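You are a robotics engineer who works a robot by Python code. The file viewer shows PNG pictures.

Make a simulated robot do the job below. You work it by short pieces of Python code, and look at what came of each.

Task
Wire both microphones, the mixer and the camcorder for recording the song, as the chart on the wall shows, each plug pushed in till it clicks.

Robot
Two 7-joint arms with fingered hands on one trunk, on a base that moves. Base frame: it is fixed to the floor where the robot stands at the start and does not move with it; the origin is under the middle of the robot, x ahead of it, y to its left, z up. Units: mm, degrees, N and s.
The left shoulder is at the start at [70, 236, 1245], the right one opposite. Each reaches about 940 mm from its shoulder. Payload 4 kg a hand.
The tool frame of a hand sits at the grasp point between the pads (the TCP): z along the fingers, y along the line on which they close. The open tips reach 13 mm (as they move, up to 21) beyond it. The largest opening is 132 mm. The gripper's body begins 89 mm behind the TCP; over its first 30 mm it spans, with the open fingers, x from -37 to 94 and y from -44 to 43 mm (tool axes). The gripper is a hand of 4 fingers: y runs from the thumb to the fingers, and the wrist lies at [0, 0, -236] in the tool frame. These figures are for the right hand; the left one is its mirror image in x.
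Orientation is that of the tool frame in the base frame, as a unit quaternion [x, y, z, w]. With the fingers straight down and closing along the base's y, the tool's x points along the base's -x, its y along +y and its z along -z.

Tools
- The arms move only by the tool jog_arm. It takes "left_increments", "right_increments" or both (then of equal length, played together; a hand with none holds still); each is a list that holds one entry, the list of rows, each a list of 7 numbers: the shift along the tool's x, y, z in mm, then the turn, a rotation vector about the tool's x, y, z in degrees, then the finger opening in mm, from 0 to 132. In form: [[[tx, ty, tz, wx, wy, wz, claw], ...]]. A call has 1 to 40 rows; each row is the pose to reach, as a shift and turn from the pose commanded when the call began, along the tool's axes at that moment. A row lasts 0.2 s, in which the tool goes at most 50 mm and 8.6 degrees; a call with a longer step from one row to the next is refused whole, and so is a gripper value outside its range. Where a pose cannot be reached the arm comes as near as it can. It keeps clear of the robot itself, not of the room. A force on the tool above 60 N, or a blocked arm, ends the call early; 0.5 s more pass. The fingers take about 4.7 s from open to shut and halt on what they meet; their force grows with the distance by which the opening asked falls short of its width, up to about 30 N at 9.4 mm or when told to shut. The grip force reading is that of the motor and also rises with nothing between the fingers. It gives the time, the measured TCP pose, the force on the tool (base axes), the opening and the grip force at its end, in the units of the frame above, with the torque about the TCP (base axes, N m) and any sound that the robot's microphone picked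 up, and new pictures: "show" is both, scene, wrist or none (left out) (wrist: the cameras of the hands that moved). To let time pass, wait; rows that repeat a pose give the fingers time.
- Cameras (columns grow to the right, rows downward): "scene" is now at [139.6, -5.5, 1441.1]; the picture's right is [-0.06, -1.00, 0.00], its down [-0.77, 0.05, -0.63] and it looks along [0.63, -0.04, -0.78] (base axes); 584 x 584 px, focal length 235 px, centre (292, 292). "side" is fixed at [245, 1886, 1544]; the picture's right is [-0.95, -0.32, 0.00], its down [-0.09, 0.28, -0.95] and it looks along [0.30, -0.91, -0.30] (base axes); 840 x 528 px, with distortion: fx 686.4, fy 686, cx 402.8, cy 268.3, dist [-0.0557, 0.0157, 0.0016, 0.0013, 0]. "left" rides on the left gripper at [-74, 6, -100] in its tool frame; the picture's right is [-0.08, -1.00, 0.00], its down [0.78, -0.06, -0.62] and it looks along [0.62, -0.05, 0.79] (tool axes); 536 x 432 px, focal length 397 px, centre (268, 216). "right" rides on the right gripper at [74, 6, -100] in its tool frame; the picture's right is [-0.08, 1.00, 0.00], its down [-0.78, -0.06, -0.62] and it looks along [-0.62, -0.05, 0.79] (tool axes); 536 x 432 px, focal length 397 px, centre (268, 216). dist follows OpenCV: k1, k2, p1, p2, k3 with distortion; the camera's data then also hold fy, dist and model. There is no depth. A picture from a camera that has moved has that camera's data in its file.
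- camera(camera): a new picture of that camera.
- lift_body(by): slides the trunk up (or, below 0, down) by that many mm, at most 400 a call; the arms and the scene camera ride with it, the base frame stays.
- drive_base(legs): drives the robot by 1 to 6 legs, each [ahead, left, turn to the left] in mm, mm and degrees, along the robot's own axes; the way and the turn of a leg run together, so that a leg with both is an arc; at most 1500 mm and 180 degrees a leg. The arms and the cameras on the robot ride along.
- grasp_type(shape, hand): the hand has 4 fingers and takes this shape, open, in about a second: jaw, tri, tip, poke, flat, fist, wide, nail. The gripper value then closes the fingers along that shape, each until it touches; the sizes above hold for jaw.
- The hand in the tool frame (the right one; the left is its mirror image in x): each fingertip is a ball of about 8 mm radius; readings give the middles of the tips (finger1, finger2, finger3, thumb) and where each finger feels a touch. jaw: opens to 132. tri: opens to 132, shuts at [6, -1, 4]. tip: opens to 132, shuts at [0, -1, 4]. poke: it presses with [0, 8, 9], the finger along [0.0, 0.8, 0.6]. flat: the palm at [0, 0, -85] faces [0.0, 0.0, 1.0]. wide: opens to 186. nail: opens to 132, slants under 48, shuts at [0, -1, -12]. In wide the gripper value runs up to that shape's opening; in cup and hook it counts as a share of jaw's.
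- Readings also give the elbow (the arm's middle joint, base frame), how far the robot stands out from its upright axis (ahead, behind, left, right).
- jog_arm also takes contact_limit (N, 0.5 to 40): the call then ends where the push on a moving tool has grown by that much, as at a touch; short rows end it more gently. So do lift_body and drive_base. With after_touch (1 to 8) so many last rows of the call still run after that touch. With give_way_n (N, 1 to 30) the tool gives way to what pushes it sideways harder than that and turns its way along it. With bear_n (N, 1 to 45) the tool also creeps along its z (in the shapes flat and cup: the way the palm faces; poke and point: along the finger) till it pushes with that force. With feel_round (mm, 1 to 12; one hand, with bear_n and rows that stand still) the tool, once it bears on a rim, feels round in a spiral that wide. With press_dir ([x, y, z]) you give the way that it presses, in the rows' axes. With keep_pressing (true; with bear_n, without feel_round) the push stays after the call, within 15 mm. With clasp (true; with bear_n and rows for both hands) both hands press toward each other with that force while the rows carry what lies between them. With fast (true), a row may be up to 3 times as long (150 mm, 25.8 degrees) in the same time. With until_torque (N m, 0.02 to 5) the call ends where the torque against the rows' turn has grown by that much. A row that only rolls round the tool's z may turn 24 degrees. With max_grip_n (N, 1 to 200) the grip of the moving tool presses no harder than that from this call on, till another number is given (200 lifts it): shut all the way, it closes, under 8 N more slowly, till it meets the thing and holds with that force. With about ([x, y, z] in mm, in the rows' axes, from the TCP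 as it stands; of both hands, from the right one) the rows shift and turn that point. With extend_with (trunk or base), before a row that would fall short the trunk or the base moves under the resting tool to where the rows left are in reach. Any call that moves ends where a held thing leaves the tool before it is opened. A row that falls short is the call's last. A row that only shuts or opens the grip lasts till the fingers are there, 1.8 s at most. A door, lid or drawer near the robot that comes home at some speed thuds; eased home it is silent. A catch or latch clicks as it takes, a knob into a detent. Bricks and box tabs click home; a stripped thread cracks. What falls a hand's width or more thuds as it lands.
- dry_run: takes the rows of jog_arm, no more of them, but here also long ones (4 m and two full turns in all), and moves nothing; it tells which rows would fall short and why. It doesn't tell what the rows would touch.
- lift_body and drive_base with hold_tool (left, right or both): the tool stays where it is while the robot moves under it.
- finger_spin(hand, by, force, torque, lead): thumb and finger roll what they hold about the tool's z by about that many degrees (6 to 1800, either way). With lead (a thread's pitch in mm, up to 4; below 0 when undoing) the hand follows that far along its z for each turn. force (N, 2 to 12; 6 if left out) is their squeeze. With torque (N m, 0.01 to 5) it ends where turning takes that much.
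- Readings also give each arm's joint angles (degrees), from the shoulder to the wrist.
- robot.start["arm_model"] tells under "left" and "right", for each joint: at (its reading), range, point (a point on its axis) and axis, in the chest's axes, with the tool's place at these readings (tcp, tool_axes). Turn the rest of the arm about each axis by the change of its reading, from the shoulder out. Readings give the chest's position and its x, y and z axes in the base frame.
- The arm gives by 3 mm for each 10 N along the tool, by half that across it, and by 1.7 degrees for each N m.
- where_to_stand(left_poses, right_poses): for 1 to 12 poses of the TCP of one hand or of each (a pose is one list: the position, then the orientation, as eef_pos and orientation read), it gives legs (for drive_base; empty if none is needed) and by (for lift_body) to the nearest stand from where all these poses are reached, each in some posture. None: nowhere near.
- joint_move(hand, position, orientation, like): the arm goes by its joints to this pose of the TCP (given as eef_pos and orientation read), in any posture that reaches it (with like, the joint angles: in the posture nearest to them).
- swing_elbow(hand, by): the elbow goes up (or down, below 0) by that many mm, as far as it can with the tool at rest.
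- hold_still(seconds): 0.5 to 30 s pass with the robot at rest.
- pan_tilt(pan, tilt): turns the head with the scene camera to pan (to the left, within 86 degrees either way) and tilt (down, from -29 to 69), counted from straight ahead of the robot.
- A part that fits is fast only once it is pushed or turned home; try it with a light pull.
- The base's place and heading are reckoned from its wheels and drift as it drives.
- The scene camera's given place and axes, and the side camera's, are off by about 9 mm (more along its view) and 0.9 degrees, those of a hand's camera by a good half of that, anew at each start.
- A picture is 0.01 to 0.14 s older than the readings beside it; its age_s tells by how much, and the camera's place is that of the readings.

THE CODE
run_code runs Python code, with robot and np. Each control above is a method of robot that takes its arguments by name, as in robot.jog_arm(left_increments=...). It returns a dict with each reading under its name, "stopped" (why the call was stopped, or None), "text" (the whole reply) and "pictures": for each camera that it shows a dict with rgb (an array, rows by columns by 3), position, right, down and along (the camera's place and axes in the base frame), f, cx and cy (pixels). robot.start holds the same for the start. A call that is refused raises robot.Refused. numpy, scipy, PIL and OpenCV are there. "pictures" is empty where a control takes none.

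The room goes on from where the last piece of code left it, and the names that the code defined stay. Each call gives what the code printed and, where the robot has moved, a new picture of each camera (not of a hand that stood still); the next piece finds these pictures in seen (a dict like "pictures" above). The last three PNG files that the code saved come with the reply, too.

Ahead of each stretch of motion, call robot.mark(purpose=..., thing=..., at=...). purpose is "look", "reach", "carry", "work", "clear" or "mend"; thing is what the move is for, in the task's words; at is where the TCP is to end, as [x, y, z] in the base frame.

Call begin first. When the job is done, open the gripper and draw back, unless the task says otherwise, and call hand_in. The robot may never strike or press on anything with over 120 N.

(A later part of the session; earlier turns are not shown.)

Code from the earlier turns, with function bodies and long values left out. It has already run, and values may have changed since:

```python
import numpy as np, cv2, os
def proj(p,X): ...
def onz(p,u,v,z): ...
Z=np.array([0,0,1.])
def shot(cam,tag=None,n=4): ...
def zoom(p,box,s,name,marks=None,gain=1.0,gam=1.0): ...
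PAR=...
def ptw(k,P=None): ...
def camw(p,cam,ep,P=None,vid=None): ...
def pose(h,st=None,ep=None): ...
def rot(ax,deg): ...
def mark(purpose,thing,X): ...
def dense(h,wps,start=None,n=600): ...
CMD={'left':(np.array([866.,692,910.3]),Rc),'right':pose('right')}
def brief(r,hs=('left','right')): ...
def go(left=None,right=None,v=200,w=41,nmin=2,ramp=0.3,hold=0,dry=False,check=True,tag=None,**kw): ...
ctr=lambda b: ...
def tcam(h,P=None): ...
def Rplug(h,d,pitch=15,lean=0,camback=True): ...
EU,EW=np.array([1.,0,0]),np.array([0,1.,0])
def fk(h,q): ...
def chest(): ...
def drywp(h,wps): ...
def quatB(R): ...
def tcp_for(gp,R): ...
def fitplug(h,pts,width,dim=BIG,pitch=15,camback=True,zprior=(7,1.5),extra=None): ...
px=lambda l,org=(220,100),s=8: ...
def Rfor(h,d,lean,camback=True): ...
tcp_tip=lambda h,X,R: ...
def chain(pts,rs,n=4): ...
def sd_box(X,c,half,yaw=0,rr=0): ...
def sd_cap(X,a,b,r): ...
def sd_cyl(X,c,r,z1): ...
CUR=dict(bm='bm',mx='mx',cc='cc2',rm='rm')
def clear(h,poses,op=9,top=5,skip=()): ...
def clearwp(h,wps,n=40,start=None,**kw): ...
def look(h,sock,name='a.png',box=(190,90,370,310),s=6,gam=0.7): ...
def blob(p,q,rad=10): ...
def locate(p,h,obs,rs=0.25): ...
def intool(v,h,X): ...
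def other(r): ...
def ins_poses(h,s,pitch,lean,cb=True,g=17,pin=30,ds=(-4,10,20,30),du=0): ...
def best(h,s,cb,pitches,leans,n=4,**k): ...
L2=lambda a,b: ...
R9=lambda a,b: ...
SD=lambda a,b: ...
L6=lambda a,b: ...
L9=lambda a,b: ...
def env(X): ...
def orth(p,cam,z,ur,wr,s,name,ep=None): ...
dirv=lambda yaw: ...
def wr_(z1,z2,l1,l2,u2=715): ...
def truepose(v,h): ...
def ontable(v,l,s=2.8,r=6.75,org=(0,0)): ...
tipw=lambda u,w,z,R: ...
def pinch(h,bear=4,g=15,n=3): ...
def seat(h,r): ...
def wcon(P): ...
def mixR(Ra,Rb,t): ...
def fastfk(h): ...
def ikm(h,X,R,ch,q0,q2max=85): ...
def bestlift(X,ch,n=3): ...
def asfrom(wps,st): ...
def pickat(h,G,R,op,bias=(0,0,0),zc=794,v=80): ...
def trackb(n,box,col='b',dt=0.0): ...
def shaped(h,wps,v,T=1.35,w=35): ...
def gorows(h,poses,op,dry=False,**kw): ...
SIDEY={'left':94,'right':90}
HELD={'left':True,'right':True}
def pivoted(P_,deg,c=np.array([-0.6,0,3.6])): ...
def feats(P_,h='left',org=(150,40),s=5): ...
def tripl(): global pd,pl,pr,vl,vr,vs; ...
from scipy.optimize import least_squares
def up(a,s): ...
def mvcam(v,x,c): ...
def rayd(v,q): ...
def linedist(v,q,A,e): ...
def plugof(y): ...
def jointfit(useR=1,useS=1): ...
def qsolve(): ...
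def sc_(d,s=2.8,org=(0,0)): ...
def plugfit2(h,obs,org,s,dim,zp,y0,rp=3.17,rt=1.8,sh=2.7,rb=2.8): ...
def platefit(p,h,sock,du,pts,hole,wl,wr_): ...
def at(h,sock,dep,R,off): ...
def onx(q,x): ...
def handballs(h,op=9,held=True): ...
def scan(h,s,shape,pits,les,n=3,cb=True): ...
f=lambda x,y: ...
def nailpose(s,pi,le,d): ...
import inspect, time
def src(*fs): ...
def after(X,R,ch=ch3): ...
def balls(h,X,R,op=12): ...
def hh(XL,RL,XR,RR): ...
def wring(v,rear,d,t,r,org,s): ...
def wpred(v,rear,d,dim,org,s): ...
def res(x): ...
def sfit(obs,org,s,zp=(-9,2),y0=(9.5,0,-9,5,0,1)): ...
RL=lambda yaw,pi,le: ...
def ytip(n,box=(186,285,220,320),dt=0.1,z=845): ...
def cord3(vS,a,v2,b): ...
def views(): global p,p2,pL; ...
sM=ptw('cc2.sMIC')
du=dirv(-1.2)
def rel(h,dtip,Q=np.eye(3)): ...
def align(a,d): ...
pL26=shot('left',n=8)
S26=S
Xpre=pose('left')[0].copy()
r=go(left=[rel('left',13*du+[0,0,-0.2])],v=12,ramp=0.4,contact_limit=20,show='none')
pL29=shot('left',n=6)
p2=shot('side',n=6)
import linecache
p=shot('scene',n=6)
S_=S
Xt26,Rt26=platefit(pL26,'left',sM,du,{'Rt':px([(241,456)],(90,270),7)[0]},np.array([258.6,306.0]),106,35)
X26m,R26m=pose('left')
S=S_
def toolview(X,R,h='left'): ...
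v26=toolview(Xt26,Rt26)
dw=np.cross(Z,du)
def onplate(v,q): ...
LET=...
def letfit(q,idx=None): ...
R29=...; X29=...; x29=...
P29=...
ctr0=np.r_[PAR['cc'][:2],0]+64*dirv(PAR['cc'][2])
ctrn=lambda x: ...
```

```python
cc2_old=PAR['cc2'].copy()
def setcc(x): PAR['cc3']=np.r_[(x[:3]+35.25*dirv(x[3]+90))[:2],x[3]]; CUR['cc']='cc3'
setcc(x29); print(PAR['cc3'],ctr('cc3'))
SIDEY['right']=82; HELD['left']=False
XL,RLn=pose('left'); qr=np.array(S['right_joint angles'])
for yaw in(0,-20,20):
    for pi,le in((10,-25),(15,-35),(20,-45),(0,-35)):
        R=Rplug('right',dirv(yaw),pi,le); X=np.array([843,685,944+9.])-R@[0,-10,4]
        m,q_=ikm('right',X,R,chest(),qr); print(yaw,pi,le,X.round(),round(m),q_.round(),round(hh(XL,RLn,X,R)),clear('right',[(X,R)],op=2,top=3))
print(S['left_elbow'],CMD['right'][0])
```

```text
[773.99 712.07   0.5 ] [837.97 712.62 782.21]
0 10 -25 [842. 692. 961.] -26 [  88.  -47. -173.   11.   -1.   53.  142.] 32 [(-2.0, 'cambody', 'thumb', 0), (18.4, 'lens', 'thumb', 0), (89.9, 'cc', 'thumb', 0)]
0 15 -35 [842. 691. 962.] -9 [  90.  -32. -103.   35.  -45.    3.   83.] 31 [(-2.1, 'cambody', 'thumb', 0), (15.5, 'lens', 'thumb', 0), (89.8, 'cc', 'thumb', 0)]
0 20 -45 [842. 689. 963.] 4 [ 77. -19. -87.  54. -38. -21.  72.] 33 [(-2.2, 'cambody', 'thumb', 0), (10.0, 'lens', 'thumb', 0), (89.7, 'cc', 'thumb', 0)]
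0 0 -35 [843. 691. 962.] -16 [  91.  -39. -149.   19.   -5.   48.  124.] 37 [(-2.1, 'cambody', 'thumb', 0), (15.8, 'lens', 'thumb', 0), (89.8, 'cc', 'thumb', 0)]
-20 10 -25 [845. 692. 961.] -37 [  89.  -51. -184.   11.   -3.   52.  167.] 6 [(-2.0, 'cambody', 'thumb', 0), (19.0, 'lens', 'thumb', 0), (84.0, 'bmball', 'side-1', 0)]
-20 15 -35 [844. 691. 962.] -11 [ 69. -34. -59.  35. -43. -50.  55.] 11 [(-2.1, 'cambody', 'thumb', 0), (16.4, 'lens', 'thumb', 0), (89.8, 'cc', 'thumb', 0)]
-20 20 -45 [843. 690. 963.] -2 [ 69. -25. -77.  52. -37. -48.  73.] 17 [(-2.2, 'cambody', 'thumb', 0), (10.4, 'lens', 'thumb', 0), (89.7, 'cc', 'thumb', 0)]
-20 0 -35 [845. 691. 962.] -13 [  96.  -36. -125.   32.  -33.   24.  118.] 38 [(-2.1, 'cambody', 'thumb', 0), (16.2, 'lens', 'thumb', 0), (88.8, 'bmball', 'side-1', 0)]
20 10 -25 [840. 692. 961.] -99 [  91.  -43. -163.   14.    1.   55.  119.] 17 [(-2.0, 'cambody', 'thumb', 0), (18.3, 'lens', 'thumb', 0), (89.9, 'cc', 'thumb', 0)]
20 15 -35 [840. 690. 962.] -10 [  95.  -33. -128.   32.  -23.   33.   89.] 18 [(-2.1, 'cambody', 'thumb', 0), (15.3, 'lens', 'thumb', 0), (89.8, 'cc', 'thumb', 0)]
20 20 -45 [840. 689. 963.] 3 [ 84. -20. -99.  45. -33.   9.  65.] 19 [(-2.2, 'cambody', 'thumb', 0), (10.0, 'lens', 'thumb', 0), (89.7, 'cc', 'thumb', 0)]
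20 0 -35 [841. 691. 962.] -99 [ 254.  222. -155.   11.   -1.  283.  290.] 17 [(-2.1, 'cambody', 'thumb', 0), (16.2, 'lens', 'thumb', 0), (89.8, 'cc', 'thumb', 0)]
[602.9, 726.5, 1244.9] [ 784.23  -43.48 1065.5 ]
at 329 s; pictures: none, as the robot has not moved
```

```python
def Raz(az,el,roll):
    z=np.cos(np.radians(el))*dirv(az)-np.sin(np.radians(el))*Z; y=dirv(az-90); return np.stack([np.cross(y,z),y,z],1)@rot(Z,roll)
L=[]
for az in(50,62,75):
    for el in(25,32,40):
        for roll in(0,-30,-60):
            R=Raz(az,el,roll); X=np.array([837,680,944+9.])-R@[0,-6,4]
            m,q_=ikm('right',X,R,chest(),[85,-10,-100,60,-40,0,110]); print(az,el,roll,X.round(),round(m),q_.round(),round(hh(XL,RLn,X,R)),clear('right',[(X,R)],op=2,top=2))
```

```text
50 25 0 [839. 673. 955.] 12 [ 60. -11. -87.  71.  -5. -43. 160.] 23 [(-2.0, 'cambody', 'thumb', 0), (9.3, 'lens', 'finger', 0)]
50 25 -30 [839. 675. 957.] 12 [ 62. -11. -88.  71.  -6. -43. 134.] 17 [(-4.0, 'cambody', 'thumb', 0), (12.2, 'lens', 'thumb', 0)]
50 25 -60 [838. 677. 959.] 11 [ 63. -12. -89.  71.  -7. -43. 106.] 25 [(-6.3, 'cambody', 'thumb', 0), (5.2, 'lens', 'thumb', 0)]
50 32 0 [839. 674. 955.] 9 [ 60. -14. -79.  69. -19. -46. 163.] 26 [(-1.9, 'cambody', 'thumb', 0), (10.0, 'lens', 'finger', 0)]
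50 32 -30 [840. 675. 958.] 9 [ 64. -14. -84.  68. -21. -44. 141.] 20 [(-3.9, 'cambody', 'thumb', 0), (13.8, 'lens', 'thumb', 0)]
50 32 -60 [839. 678. 960.] 9 [ 66. -14. -85.  68. -22. -44. 113.] 27 [(-5.2, 'cambody', 'thumb', 0), (7.7, 'lens', 'thumb', 0)]
50 40 0 [840. 674. 956.] 5 [ 62. -18. -72.  62. -34. -47. 167.] 27 [(-1.9, 'cambody', 'thumb', 0), (10.6, 'lens', 'finger', 0)]
50 40 -30 [840. 676. 958.] 5 [ 68. -18. -79.  61. -36. -42. 148.] 25 [(-3.6, 'cambody', 'thumb', 0), (15.7, 'lens', 'thumb', 0)]
50 40 -60 [839. 678. 960.] 4 [ 69. -19. -80.  60. -37. -41. 120.] 27 [(-4.9, 'cambody', 'thumb', 0), (10.5, 'lens', 'thumb', 0)]
62 25 0 [841. 674. 955.] 15 [ 61.  -8. -83.  70. -13. -29. 157.] 31 [(-2.0, 'cambody', 'thumb', 0), (10.0, 'lens', 'finger', 0)]
62 25 -30 [840. 675. 957.] 15 [ 65.  -8. -88.  70. -13. -28. 133.] 27 [(-4.0, 'cambody', 'thumb', 0), (9.3, 'lens', 'thumb', 0)]
62 25 -60 [839. 677. 959.] 15 [ 66.  -8. -89.  70. -13. -28. 105.] 36 [(-6.1, 'cambody', 'thumb', 0), (2.0, 'lens', 'thumb', 0)]
62 32 0 [841. 674. 955.] 12 [ 62. -11. -78.  67. -25. -32. 160.] 34 [(-1.9, 'cambody', 'thumb', 0), (11.2, 'lens', 'finger', 0)]
62 32 -30 [841. 676. 958.] 12 [ 69. -11. -86.  67. -24. -28. 140.] 30 [(-3.9, 'cambody', 'thumb', 0), (11.7, 'lens', 'thumb', 0)]
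62 32 -60 [839. 678. 960.] 12 [ 70. -11. -87.  67. -24. -28. 112.] 38 [(-5.2, 'cambody', 'thumb', 0), (5.4, 'lens', 'thumb', 0)]
62 40 0 [841. 674. 956.] 7 [ 66. -16. -74.  60. -38. -33. 165.] 36 [(-1.9, 'cambody', 'thumb', 0), (11.8, 'lens', 'finger', 0)]
62 40 -30 [841. 677. 958.] 7 [ 73. -16. -84.  60. -37. -26. 146.] 33 [(-3.6, 'cambody', 'thumb', 0), (13.7, 'lens', 'thumb', 0)]
62 40 -60 [840. 679. 960.] 7 [ 74. -16. -85.  60. -37. -25. 118.] 41 [(-4.9, 'cambody', 'thumb', 0), (8.6, 'lens', 'thumb', 0)]
75 25 0 [842. 675. 955.] 16 [ 65.  -7. -84.  64. -20. -11. 156.] 39 [(-2.0, 'cambody', 'thumb', 0), (11.9, 'lens', 'finger', 0)]
75 25 -30 [841. 676. 957.] 16 [ 68.  -7. -89.  64. -17.  -9. 131.] 38 [(-4.0, 'cambody', 'thumb', 0), (6.9, 'lens', 'thumb', 0)]
75 25 -60 [840. 678. 959.] 16 [ 69.  -7. -90.  65. -17.  -9. 103.] 45 [(-6.1, 'cambody', 'thumb', 0), (-0.8, 'lens', 'thumb', 0)]
75 32 0 [842. 675. 955.] 13 [ 68. -10. -82.  61. -29. -13. 159.] 41 [(-1.9, 'cambody', 'thumb', 0), (13.2, 'lens', 'finger', 0)]
75 32 -30 [842. 677. 958.] 13 [ 73. -10. -89.  61. -26. -10. 136.] 40 [(-3.9, 'cambody', 'thumb', 0), (9.6, 'lens', 'thumb', 0)]
75 32 -60 [840. 679. 960.] 13 [ 74. -10. -90.  62. -26. -10. 108.] 46 [(-5.2, 'cambody', 'thumb', 0), (3.3, 'lens', 'thumb', 0)]
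75 40 0 [842. 675. 956.] 8 [ 74. -15. -82.  54. -39. -12. 164.] 42 [(-1.9, 'cambody', 'thumb', 0), (13.9, 'lens', 'finger', 0)]
75 40 -30 [842. 678. 958.] 8 [ 78. -15. -89.  55. -36.  -8. 141.] 42 [(-3.6, 'cambody', 'thumb', 0), (12.1, 'lens', 'thumb', 0)]
75 40 -60 [840. 679. 960.] 8 [ 79. -15. -90.  55. -35.  -7. 112.] 47 [(-4.9, 'cambody', 'thumb', 0), (7.5, 'lens', 'thumb', 0)]
at 329 s; pictures: none, as the robot has not moved
```

```python
RH=Raz(70,35,-20); XH=np.array([837,682,944+9.])-RH@[0,-6,4]+[0,0,2]
wH=[(np.array([795,330,1075.]),mixR(CMD['right'][1],RH,0.6),0),(np.array([826,600,1025.]),RH,0),(XH+[0,-2,14],RH,0)]
print(XH,clearwp('right',wH,n=80,op=2,top=4)); print(drywp('right',wH+[(XH-[0,0,12],RH,0)]))
_,_,Pp,Rr,_=dense('right',wH,CMD['right'],30); print(min(hh(XL,RLn,a,b) for a,b in zip(Pp,Rr.as_matrix())))
vS=camw(p,'scene',5); ontable(vS,[(1054,682),(1060,660),(1095,548)],11,5.4,(100,260))
for az in(75,90):
  for el in(45,55,62):
    R=Raz(az,el,-25); X=np.array([860,614,791.])-R@[0,-3,4]
    m,q_=ikm('right',X,R,chest(),[60,-10,-90,60,-40,0,130]); print(az,el,X.round(),round(m),q_.round(),round(hh(XL,RLn,X,R)),clear('right',[(X,R)],op=2,top=4))
```

```text
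[841.58 678.1  958.98] [(12.8, 'cambody', 'thumb', 79), (27.5, 'lens', 'thumb', 79), (78.7, 'rmball', 'side-1', 45), (90.0, 'sign', 'side-1', 33)]
['every row is in reach']
47.00443210496421
[[830.63 594.48 787.61]
 [838.44 594.95 787.61]
 [879.82 596.04 787.61]] [ 7.82 41.39] yaw 1.8
75 45 [862. 611. 795.] 10 [ 63. -13. -91.  42. -31.  -4. 129.] 30 [(-2.0, 'table', 'thumb', 0), (10.0, 'plug mx.s3', 'side-1', 0), (16.0, 'cc', 'finger', 0), (22.3, 'lens', 'cam', 0)]
75 55 [862. 612. 795.] -2 [  72.  -25. -111.   29.  -35.    9.  147.] 26 [(-1.6, 'table', 'thumb', 0), (-0.6, 'lens', 'cam', 0), (10.1, 'plug mx.s3', 'side-1', 0), (14.7, 'cc', 'side+1', 0)]
75 62 [862. 613. 795.] -12 [  77.  -35. -151.   22.  -19.   32.  184.] 24 [(-16.7, 'lens', 'cam', 0), (-1.2, 'table', 'thumb', 0), (3.3, 'cambody', 'cam', 0), (9.6, 'plug mx.s3', 'side-1', 0)]
90 45 [863. 612. 795.] 1 [  71.  -22. -123.   28.  -16.   28.  146.] 43 [(-2.0, 'table', 'thumb', 0), (0.1, 'plug mx.s3', 'side-1', 0), (7.8, 'cc', 'side+1', 0), (22.0, 'needle', 'wrist', 0)]
90 55 [863. 613. 795.] -8 [  73.  -31. -152.   17.   -5.   40.  174.] 38 [(-1.6, 'table', 'thumb', 0), (-1.2, 'plug mx.s3', 'side-1', 0), (2.6, 'cc', 'side+1', 0), (6.2, 'lens', 'cam', 0)]
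90 62 [863. 613. 795.] -99 [  72.  -35. -166.   10.    0.   48.  188.] 35 [(-10.5, 'lens', 'cam', 0), (-1.9, 'cc', 'side+1', 0), (-1.3, 'plug mx.s3', 'side-1', 0), (-1.2, 'table', 'thumb', 0)]
at 329 s; pictures: scene, side
```

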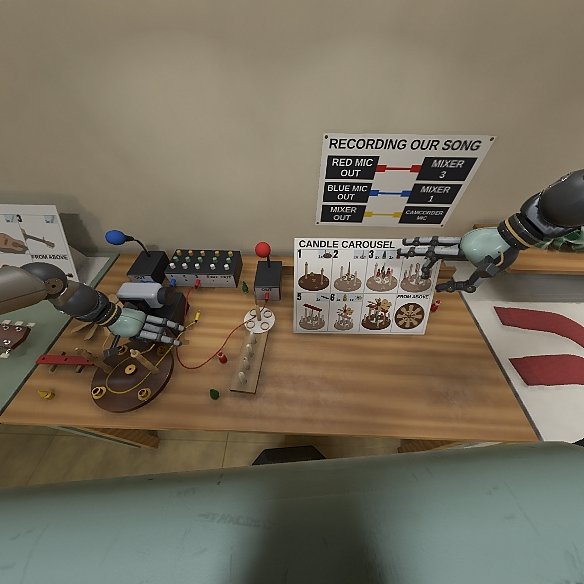

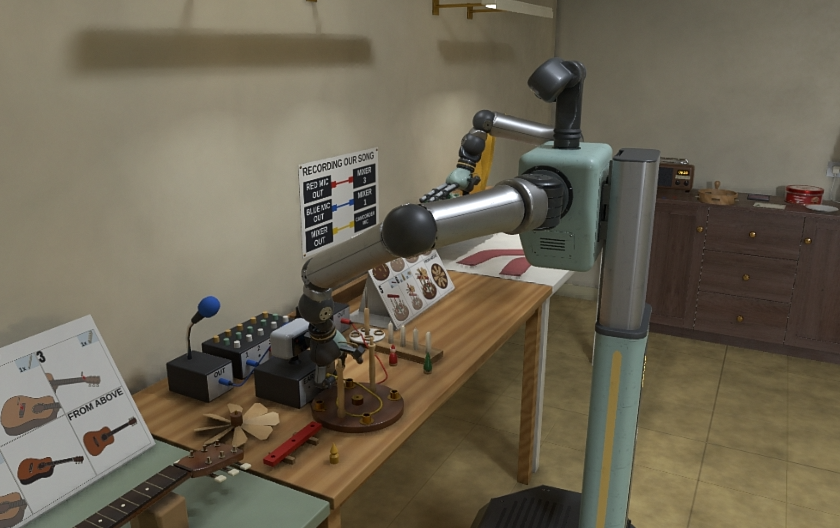

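```python
mark('reach','camcorder',XH)
r=go(right=wH,v=200,max_grip_n=20,show='none'); other(r); print(r['right_fingertips'],r['right_elbow']); brief(r,['left'])
p=shot('scene',n=3); zoom(p,(90,220,290,370),7,'a.png',gam=0.8)
p2=shot('side',n=3); zoom(p2,(230,240,410,420),6,'b.png',gam=0.8)
```

```text
t 334.3 stopped: None {'left_touch': [None, [1.3, 4.1, -8.8], None, [0.7, -5.2, -8.8]], 'heard': 'snap'}
  right [843.17 676.55 969.8 ] cmd [841.58 676.1  972.98] F [-0.39 -0.07 -0.4 ] T [-35.  24.   0.] open 0.4 grip 2.8 q [70.1, -10.7, -79.8, 64.6, -34.1, -21.3, 145.1]
['heard: snap']
[[23.2, 90.4, -2.4], [0.5, 6.6, 4.7], [-23.0, 91.0, -2.9], [0.5, -9.2, 3.0]] [718.2, 31.5, 1138.2]
t 334.3 stopped: None {'left_touch': [None, [1.3, 4.1, -8.8], None, [0.7, -5.2, -8.8]], 'heard': 'snap'}
  left [752.51 673.06 813.5 ] cmd [755.12 673.65 813.9 ] F [-7.89 -0.2   0.4 ] T [  1. -61.  20.] open 2.7 grip 30.0 q [93.6, 66.5, -121.2, 92.6, -49.7, 18.8, 22.4]
at 334 s; pictures: scene, right, side, a.png, b.png
```

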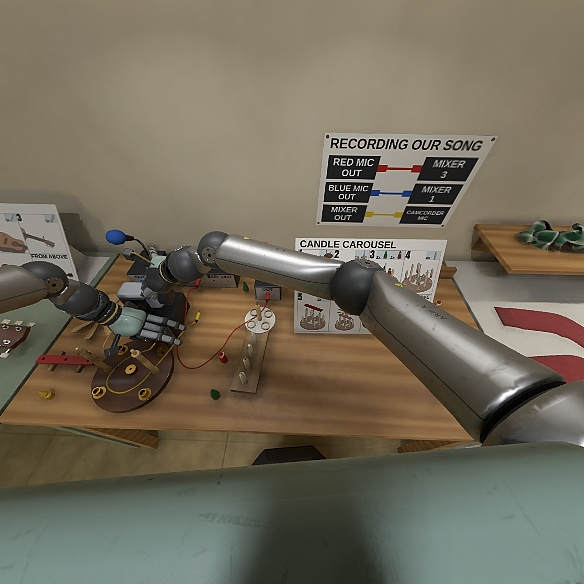

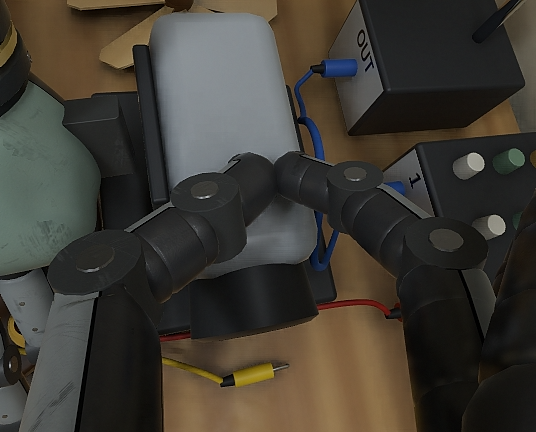

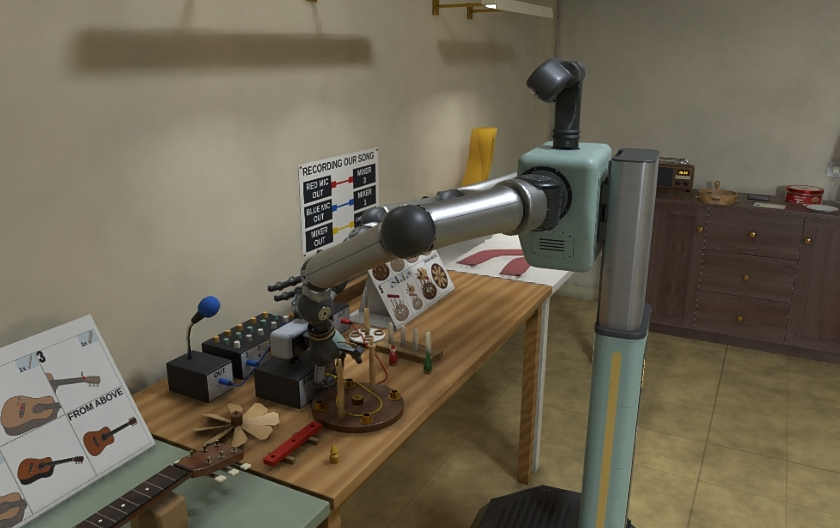

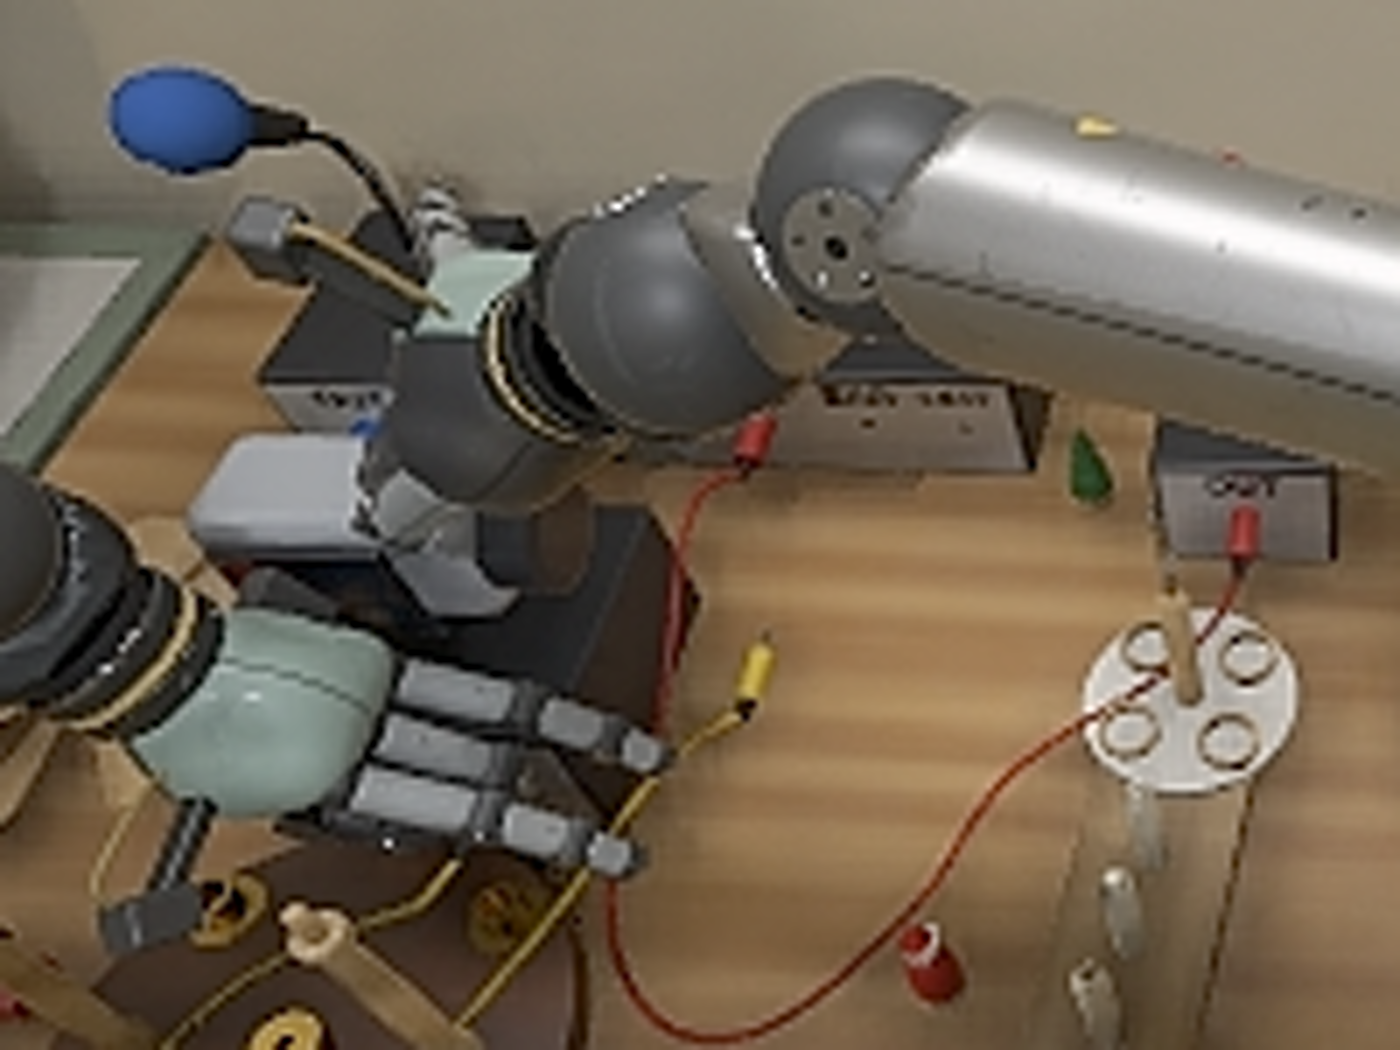

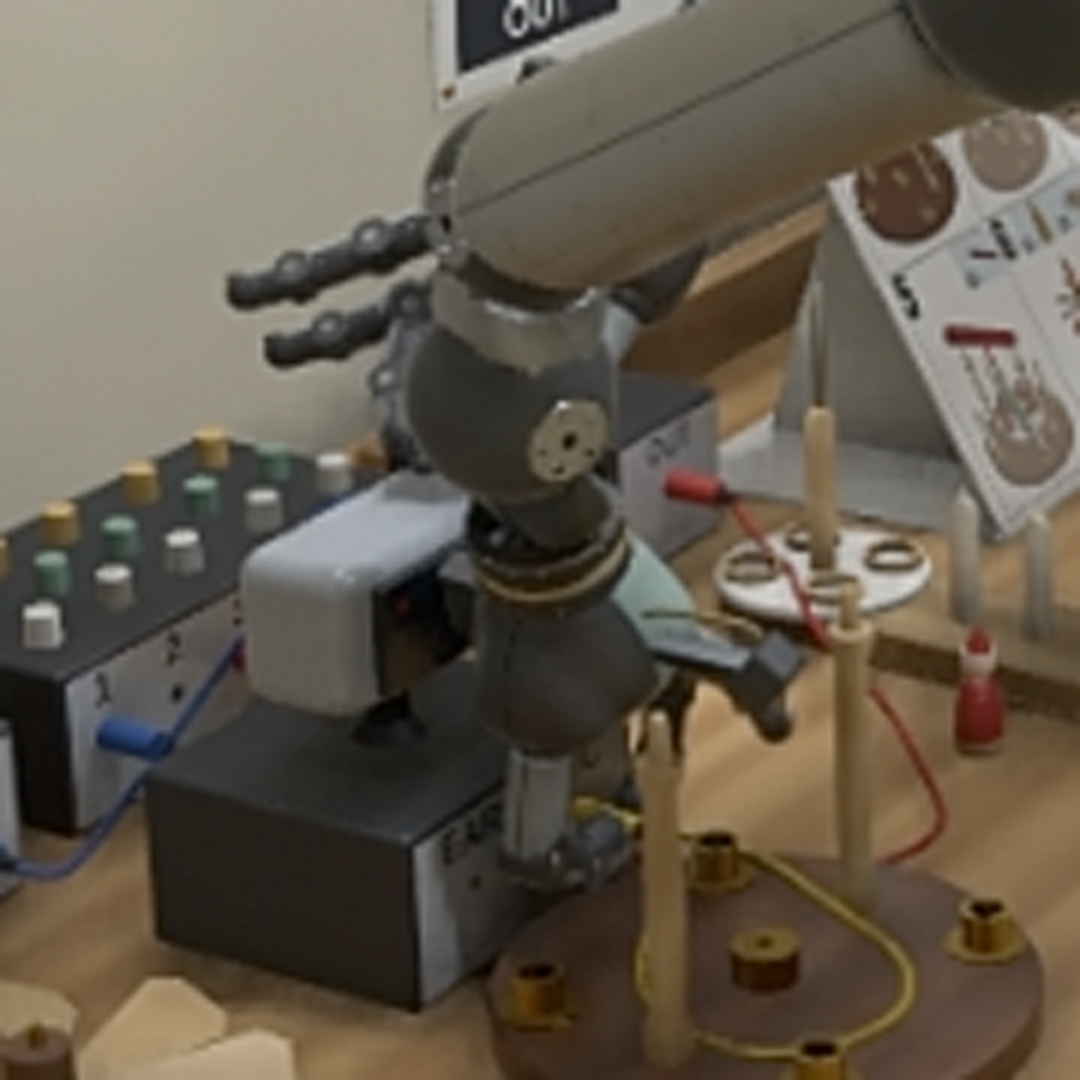

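```python
pL30=shot('left',n=6); zoom(pL30,(90,180,330,400),6,'b.png',gam=0.55); zoom(pL30,(200,170,330,330),8,'a.png',gam=0.55)
pR30=shot('right',n=4); zoom(pR30,(0,0,536,432),2.8,'c.png',gam=0.7)
```

```text
at 334 s; pictures: b.png, a.png, c.png
```

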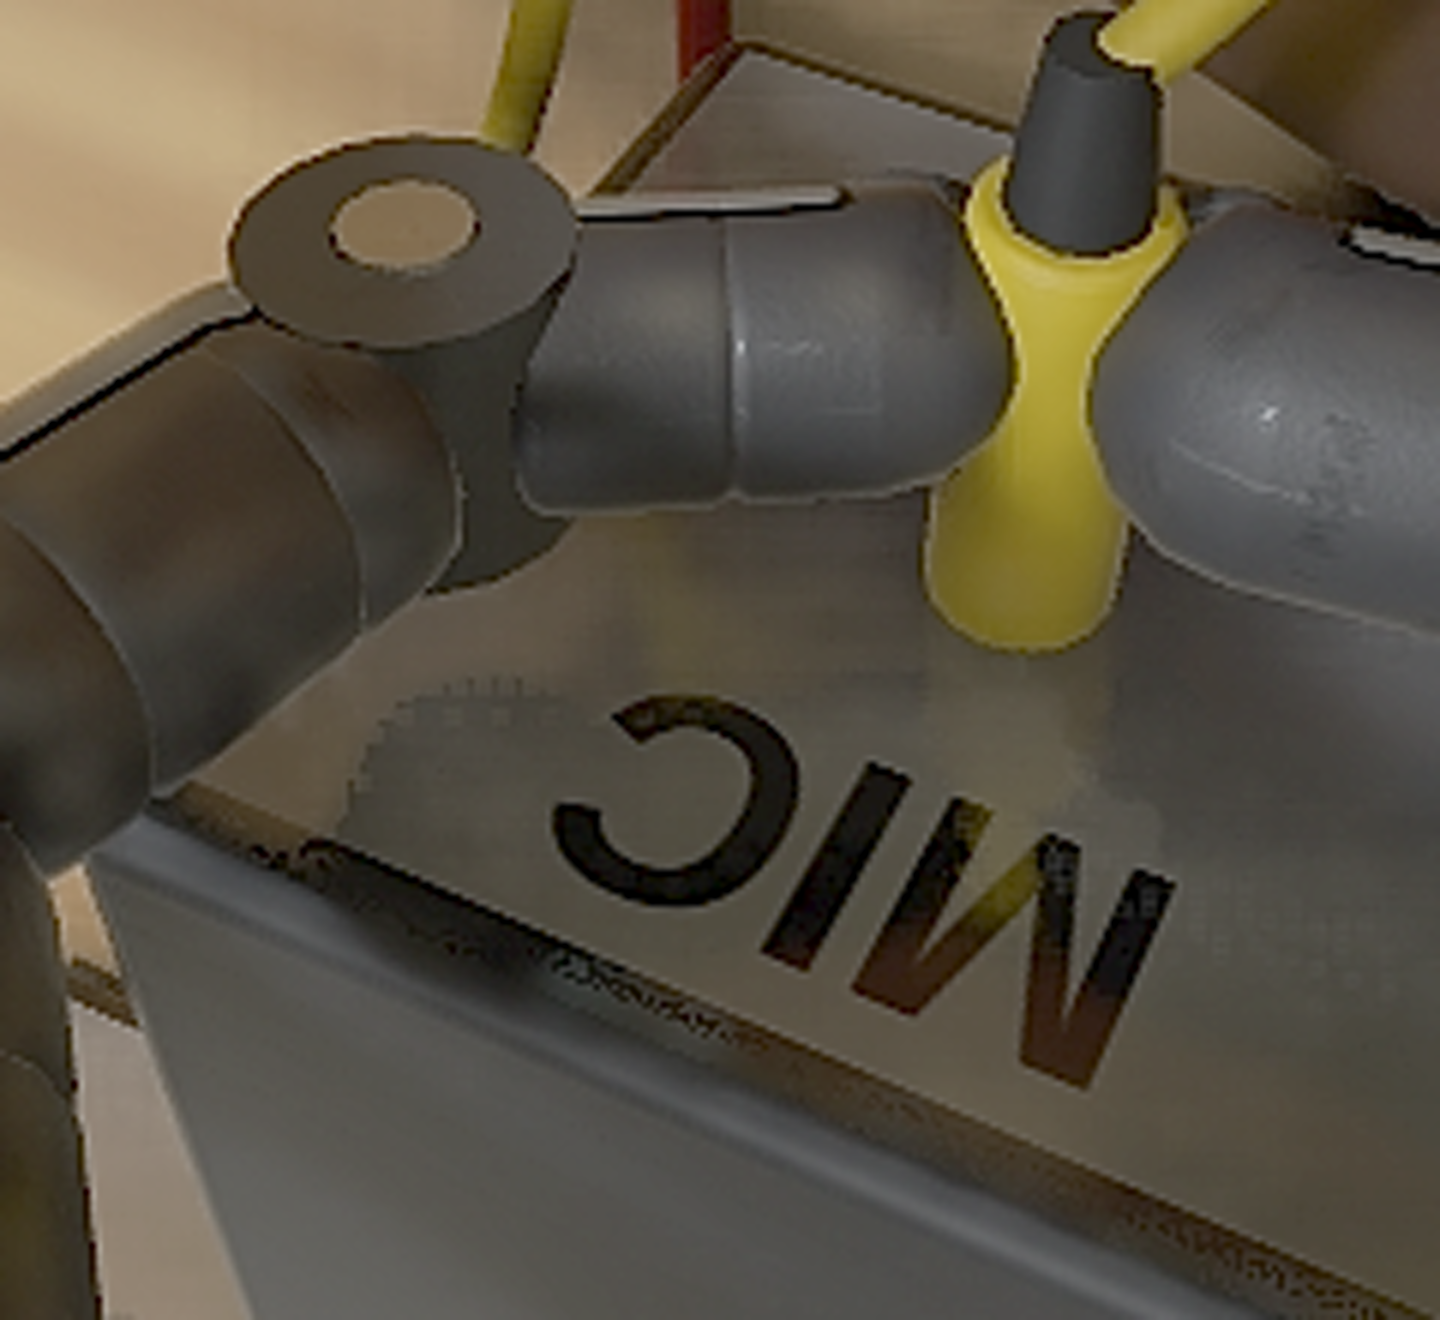

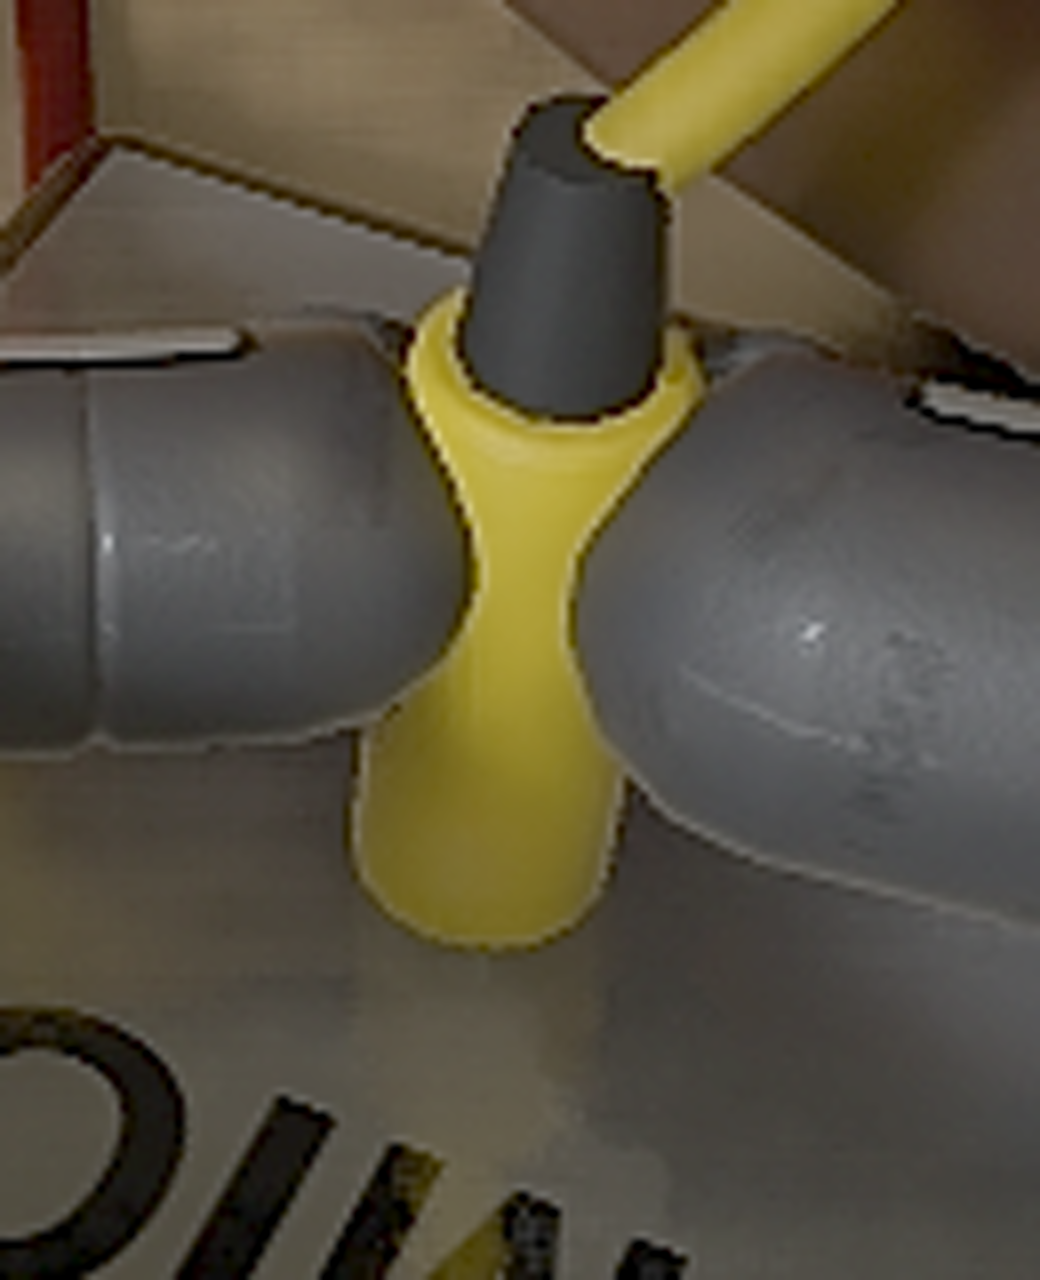

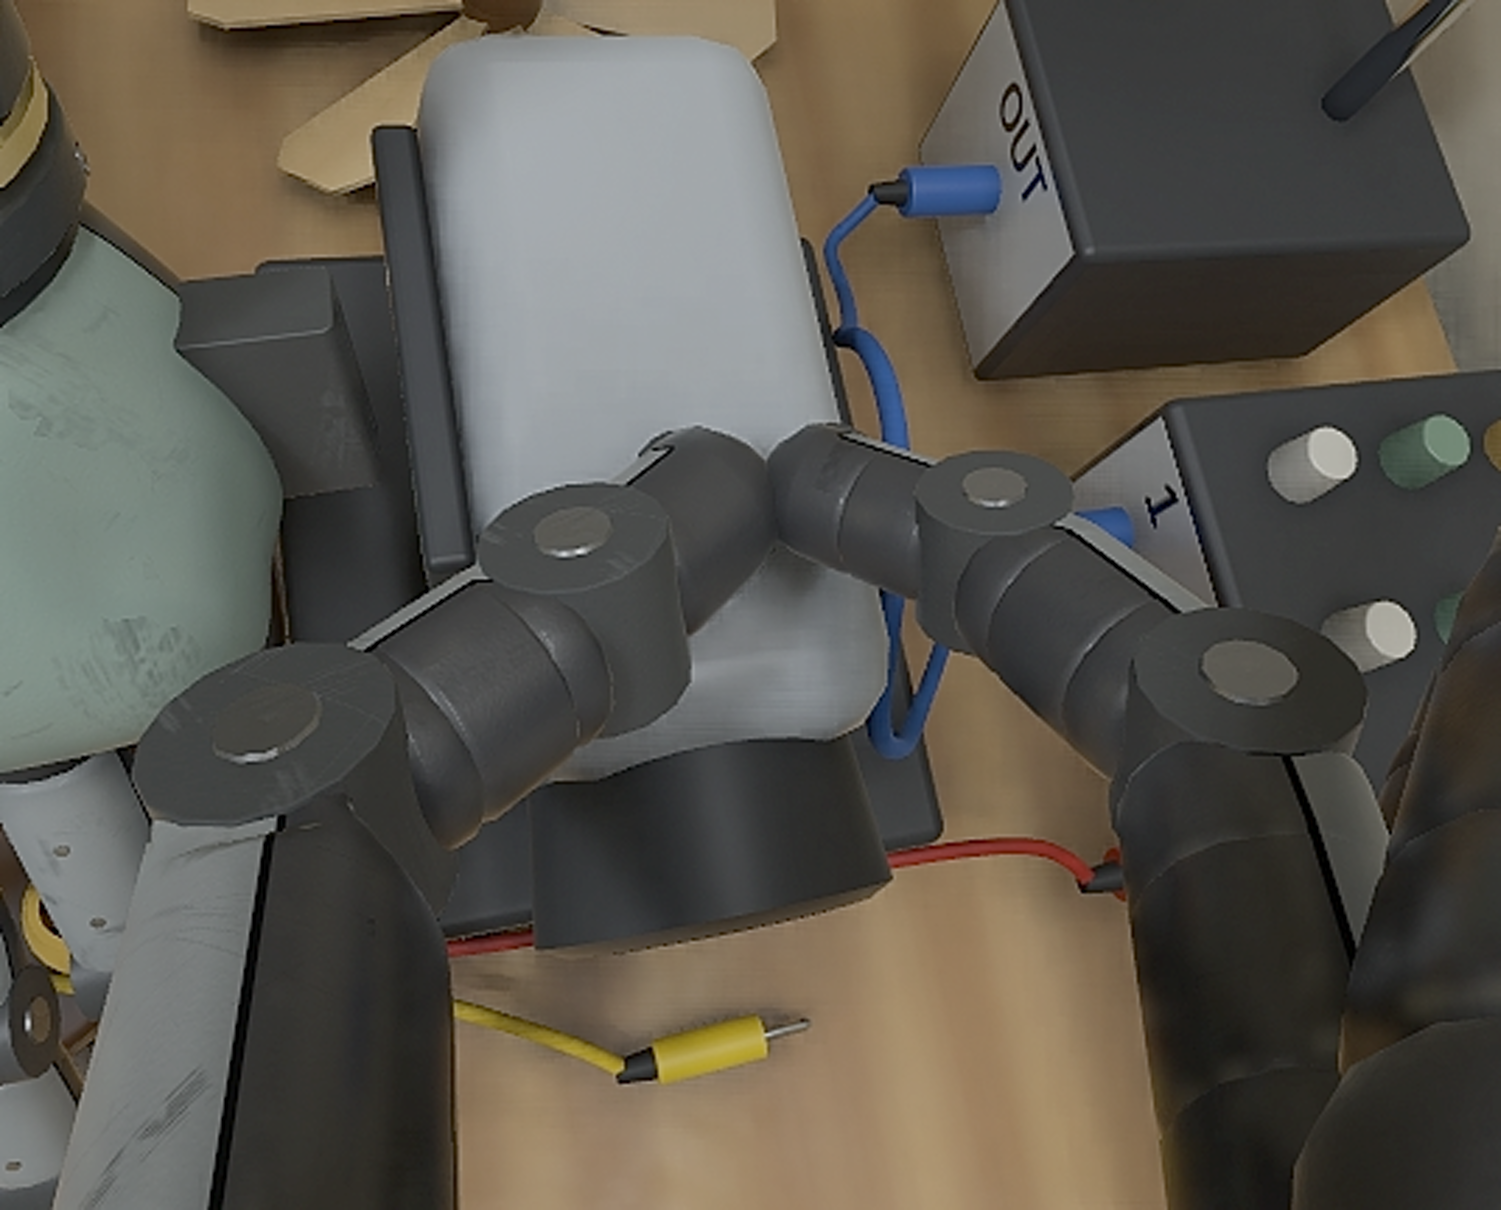

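```python
x30,X30,R30=letfit(np.array(px([(1086,1093),(1178,883),(956,797),(850,992),(872,759),(759,952),(609,717),(746,52)],(90,180),6)))
P30=sfit({'bootTop':96,'rearL':405,'rearR':702,'rearY':372,'frontBot':950,'frontL':354,'frontR':613},(200,170),8,zp=(-8.2,0.7))
gap=X30+R30@P30['front']-x30[:3]; print('front-socket',gap,'dir',R30@P30['d']*57.3)
setcc(x30); du=dirv(x30[3])
assert gap[0]>-1.2
r=go(left=[rel('left',-5.0*du)],v=10,ramp=0.4,hold=2,show='none'); other(r); seat('left',r)
pL31=shot('left',n=6); zoom(pL31,(90,180,330,400),6,'b.png',gam=0.55)
```

```text
socket [773.22 675.57 820.06   0.1   -0.4   -0.23] res 2.2
plug [ 8.95  0.02 -8.87  3.88  1.28] res [-0.2  0.6 -0.6  0.1 -0.   0.8 -0.7 -1. ]
front-socket [-1.64  0.97  1.15] dir [57.28 -1.34  1.15]
Traceback (most recent call last):
  File "code217", line 5, in <module>
    assert gap[0]>-1.2
           ^^^^^^^^^^^
AssertionError
at 334 s; pictures: none, as the robot has not moved
```

```python
mark('work','yellow lead',CMD['left'][0]-4.5*du)
r=go(left=[rel('left',-4.5*du)],v=10,ramp=0.4,hold=2,show='none'); other(r); seat('left',r)
pL31=shot('left',n=6); zoom(pL31,(90,180,330,400),6,'b.png',gam=0.55)
```

```text
t 336.0 stopped: None {'left_touch': [None, [1.1, 4.1, -9.0], None, [0.7, -4.9, -9.7]]}
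  left [752.22 673.02 813.7 ] cmd [750.62 673.65 813.9 ] F [ 1.28 -2.28  0.27] T [-13.  18. -20.] open 2.7 grip 29.8 q [93.7, 67.1, -121.1, 93.2, -49.6, 18.4, 22.3]
[]
  tips [  0.1   9.  -10.4] [ -0.7 -12.1 -13. ] apart 21.3 angles [16, 25]
at 336 s; pictures: scene, side, b.png
```

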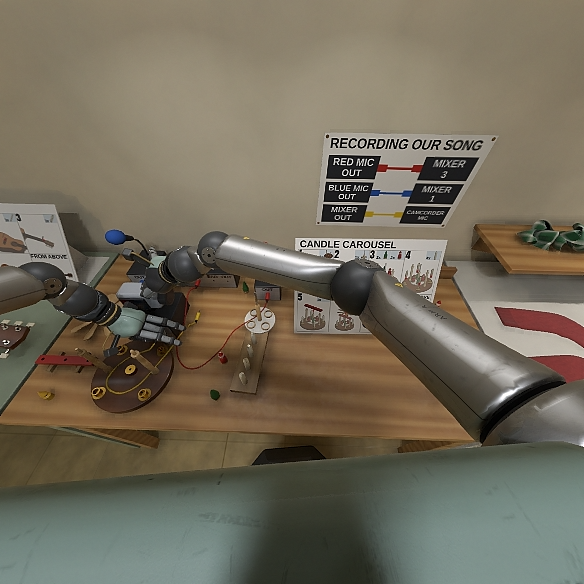

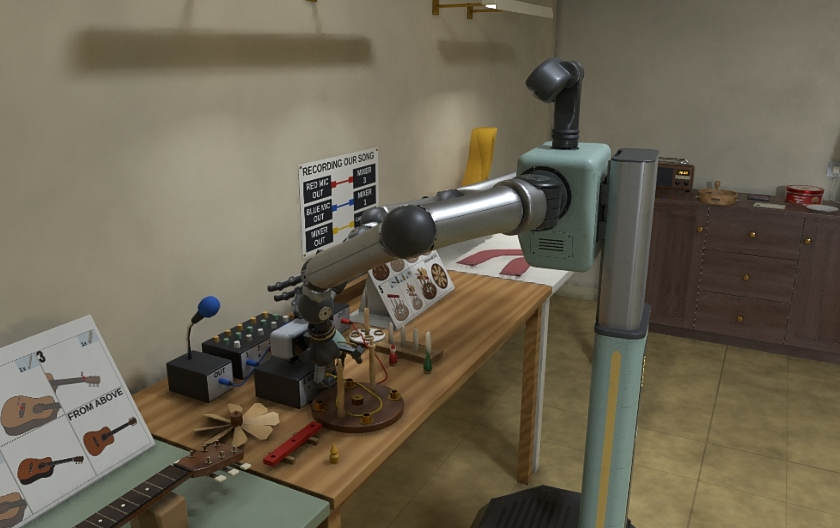

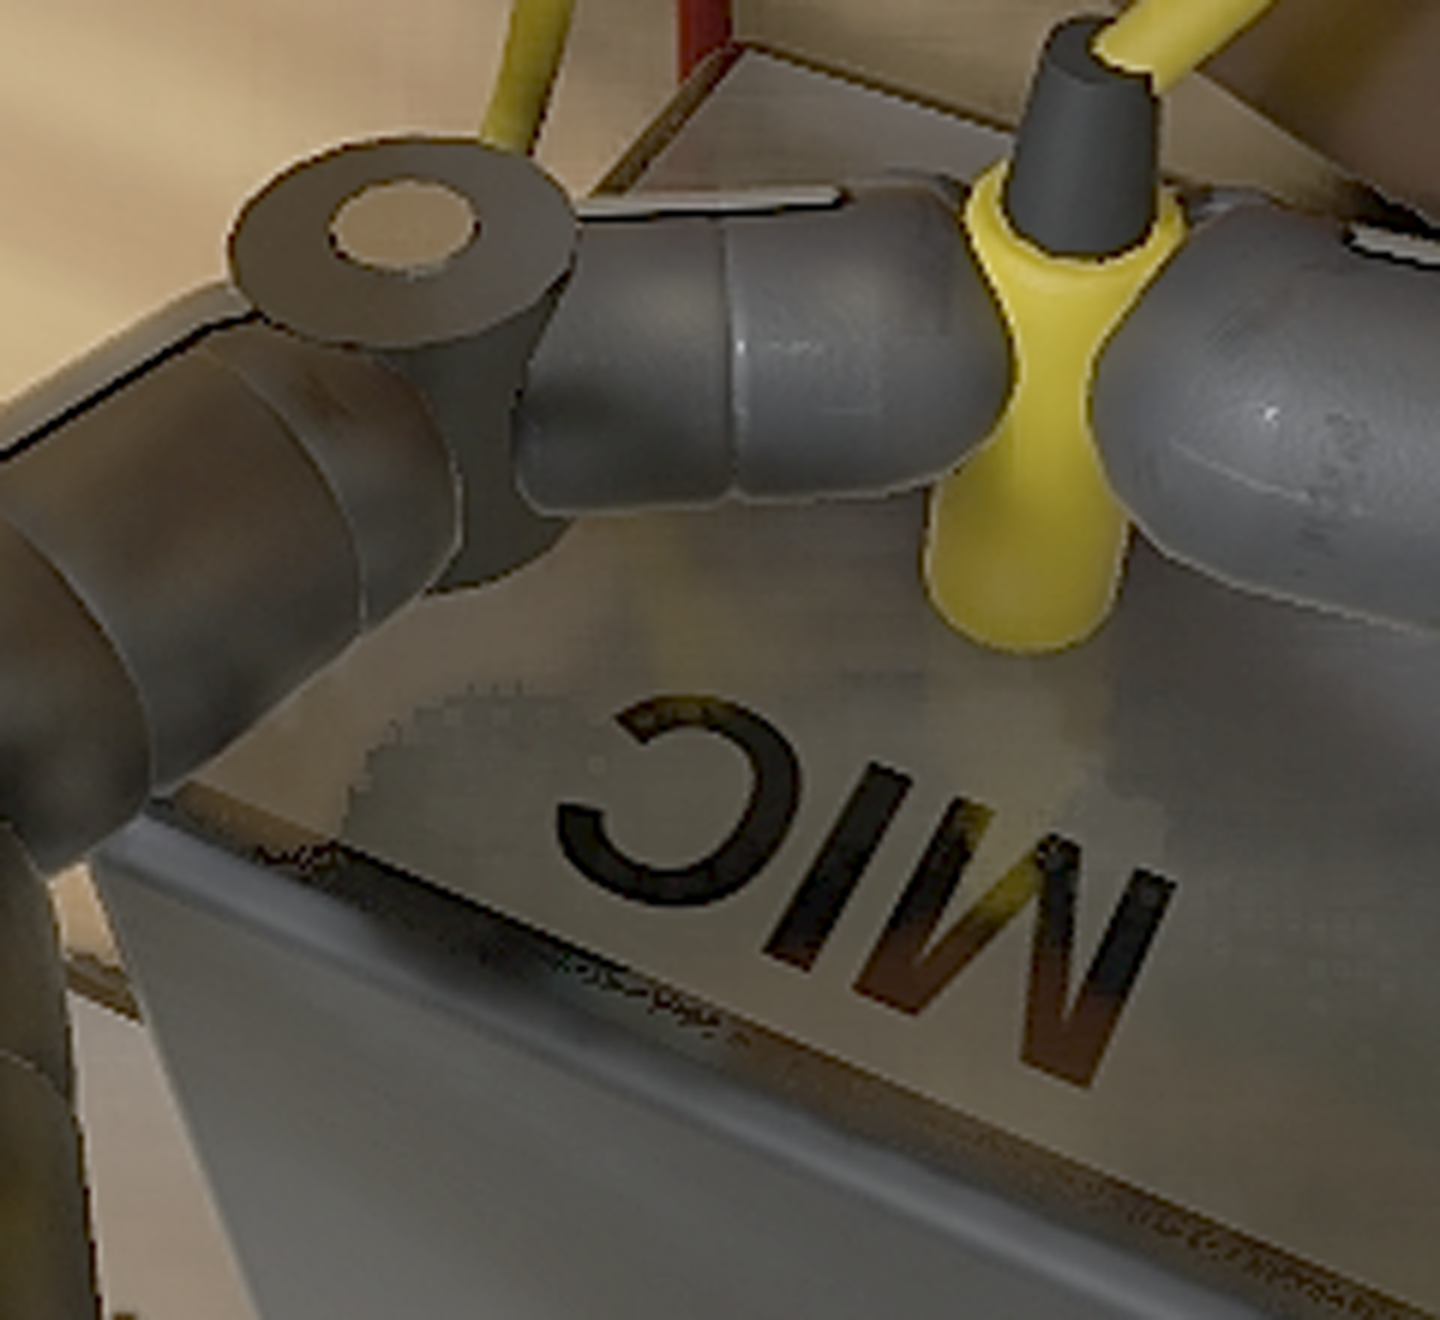

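```python
r=go(left=[rel('left',-1.0*du+[0,-0.3,0])],v=10,ramp=0.4,nmin=1,hold=2,show='none'); other(r); seat('left',r)
pL32=shot('left',n=6)
g=lambda p:cv2.cvtColor(p['rgb'][285:375,175:295],cv2.COLOR_RGB2GRAY).astype(np.float32)
print(cv2.phaseCorrelate(g(pL30),g(pL31)),cv2.phaseCorrelate(g(pL30),g(pL32)))
vR=camw(pR30,'right',5); ontable(vR,[(620,1072),(657,1063),(809,1022)],2.8,5.4); print(proj(vR,ptw('bm.FRt'))*2.8,proj(vR,ptw('mx.FLt'))*2.8,proj(vR,ptw('cc3.BRt'))*2.8,proj(vR,ptw('bm.FRb'))*2.8)
print([onz(vR,a/2.8,b/2.8,z).round() for a,b,z in((450,948,805),(890,860,812),(1030,848,816),(455,1010,800))])
```

```text
t 336.7 stopped: None {'left_touch': [None, [1.6, 3.8, -8.2], None, [0.9, -5.5, -9.3]]}
  left [752.13 672.9  813.9 ] cmd [749.62 673.34 813.9 ] F [ 3.32 -1.08  0.13] T [ 22. 106. -20.] open 2.7 grip 30.9 q [93.7, 67.2, -121.0, 93.5, -49.6, 18.2, 22.4]
[]
  tips [  0.1   9.  -10.4] [ -0.7 -12.1 -13. ] apart 21.3 angles [23, 29]
((0.14732064229916375, -0.0218836333504413), 0.9661268258094787) ((0.9258749794005112, -0.11439058606893582), 0.9032459976055004)
[[831.99 597.28 787.61]
 [841.39 597.36 787.61]
 [881.95 598.66 787.61]] [ 9.39 40.59] yaw 1.6
[1078.98  268.05] [1158.66  407.22] [938.53 841.57] [969.6  391.14]
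[array([796., 635., 805.]), array([904., 635., 812.]), array([941., 631., 816.]), array([795., 621., 800.])]
at 337 s; pictures: scene, side
```

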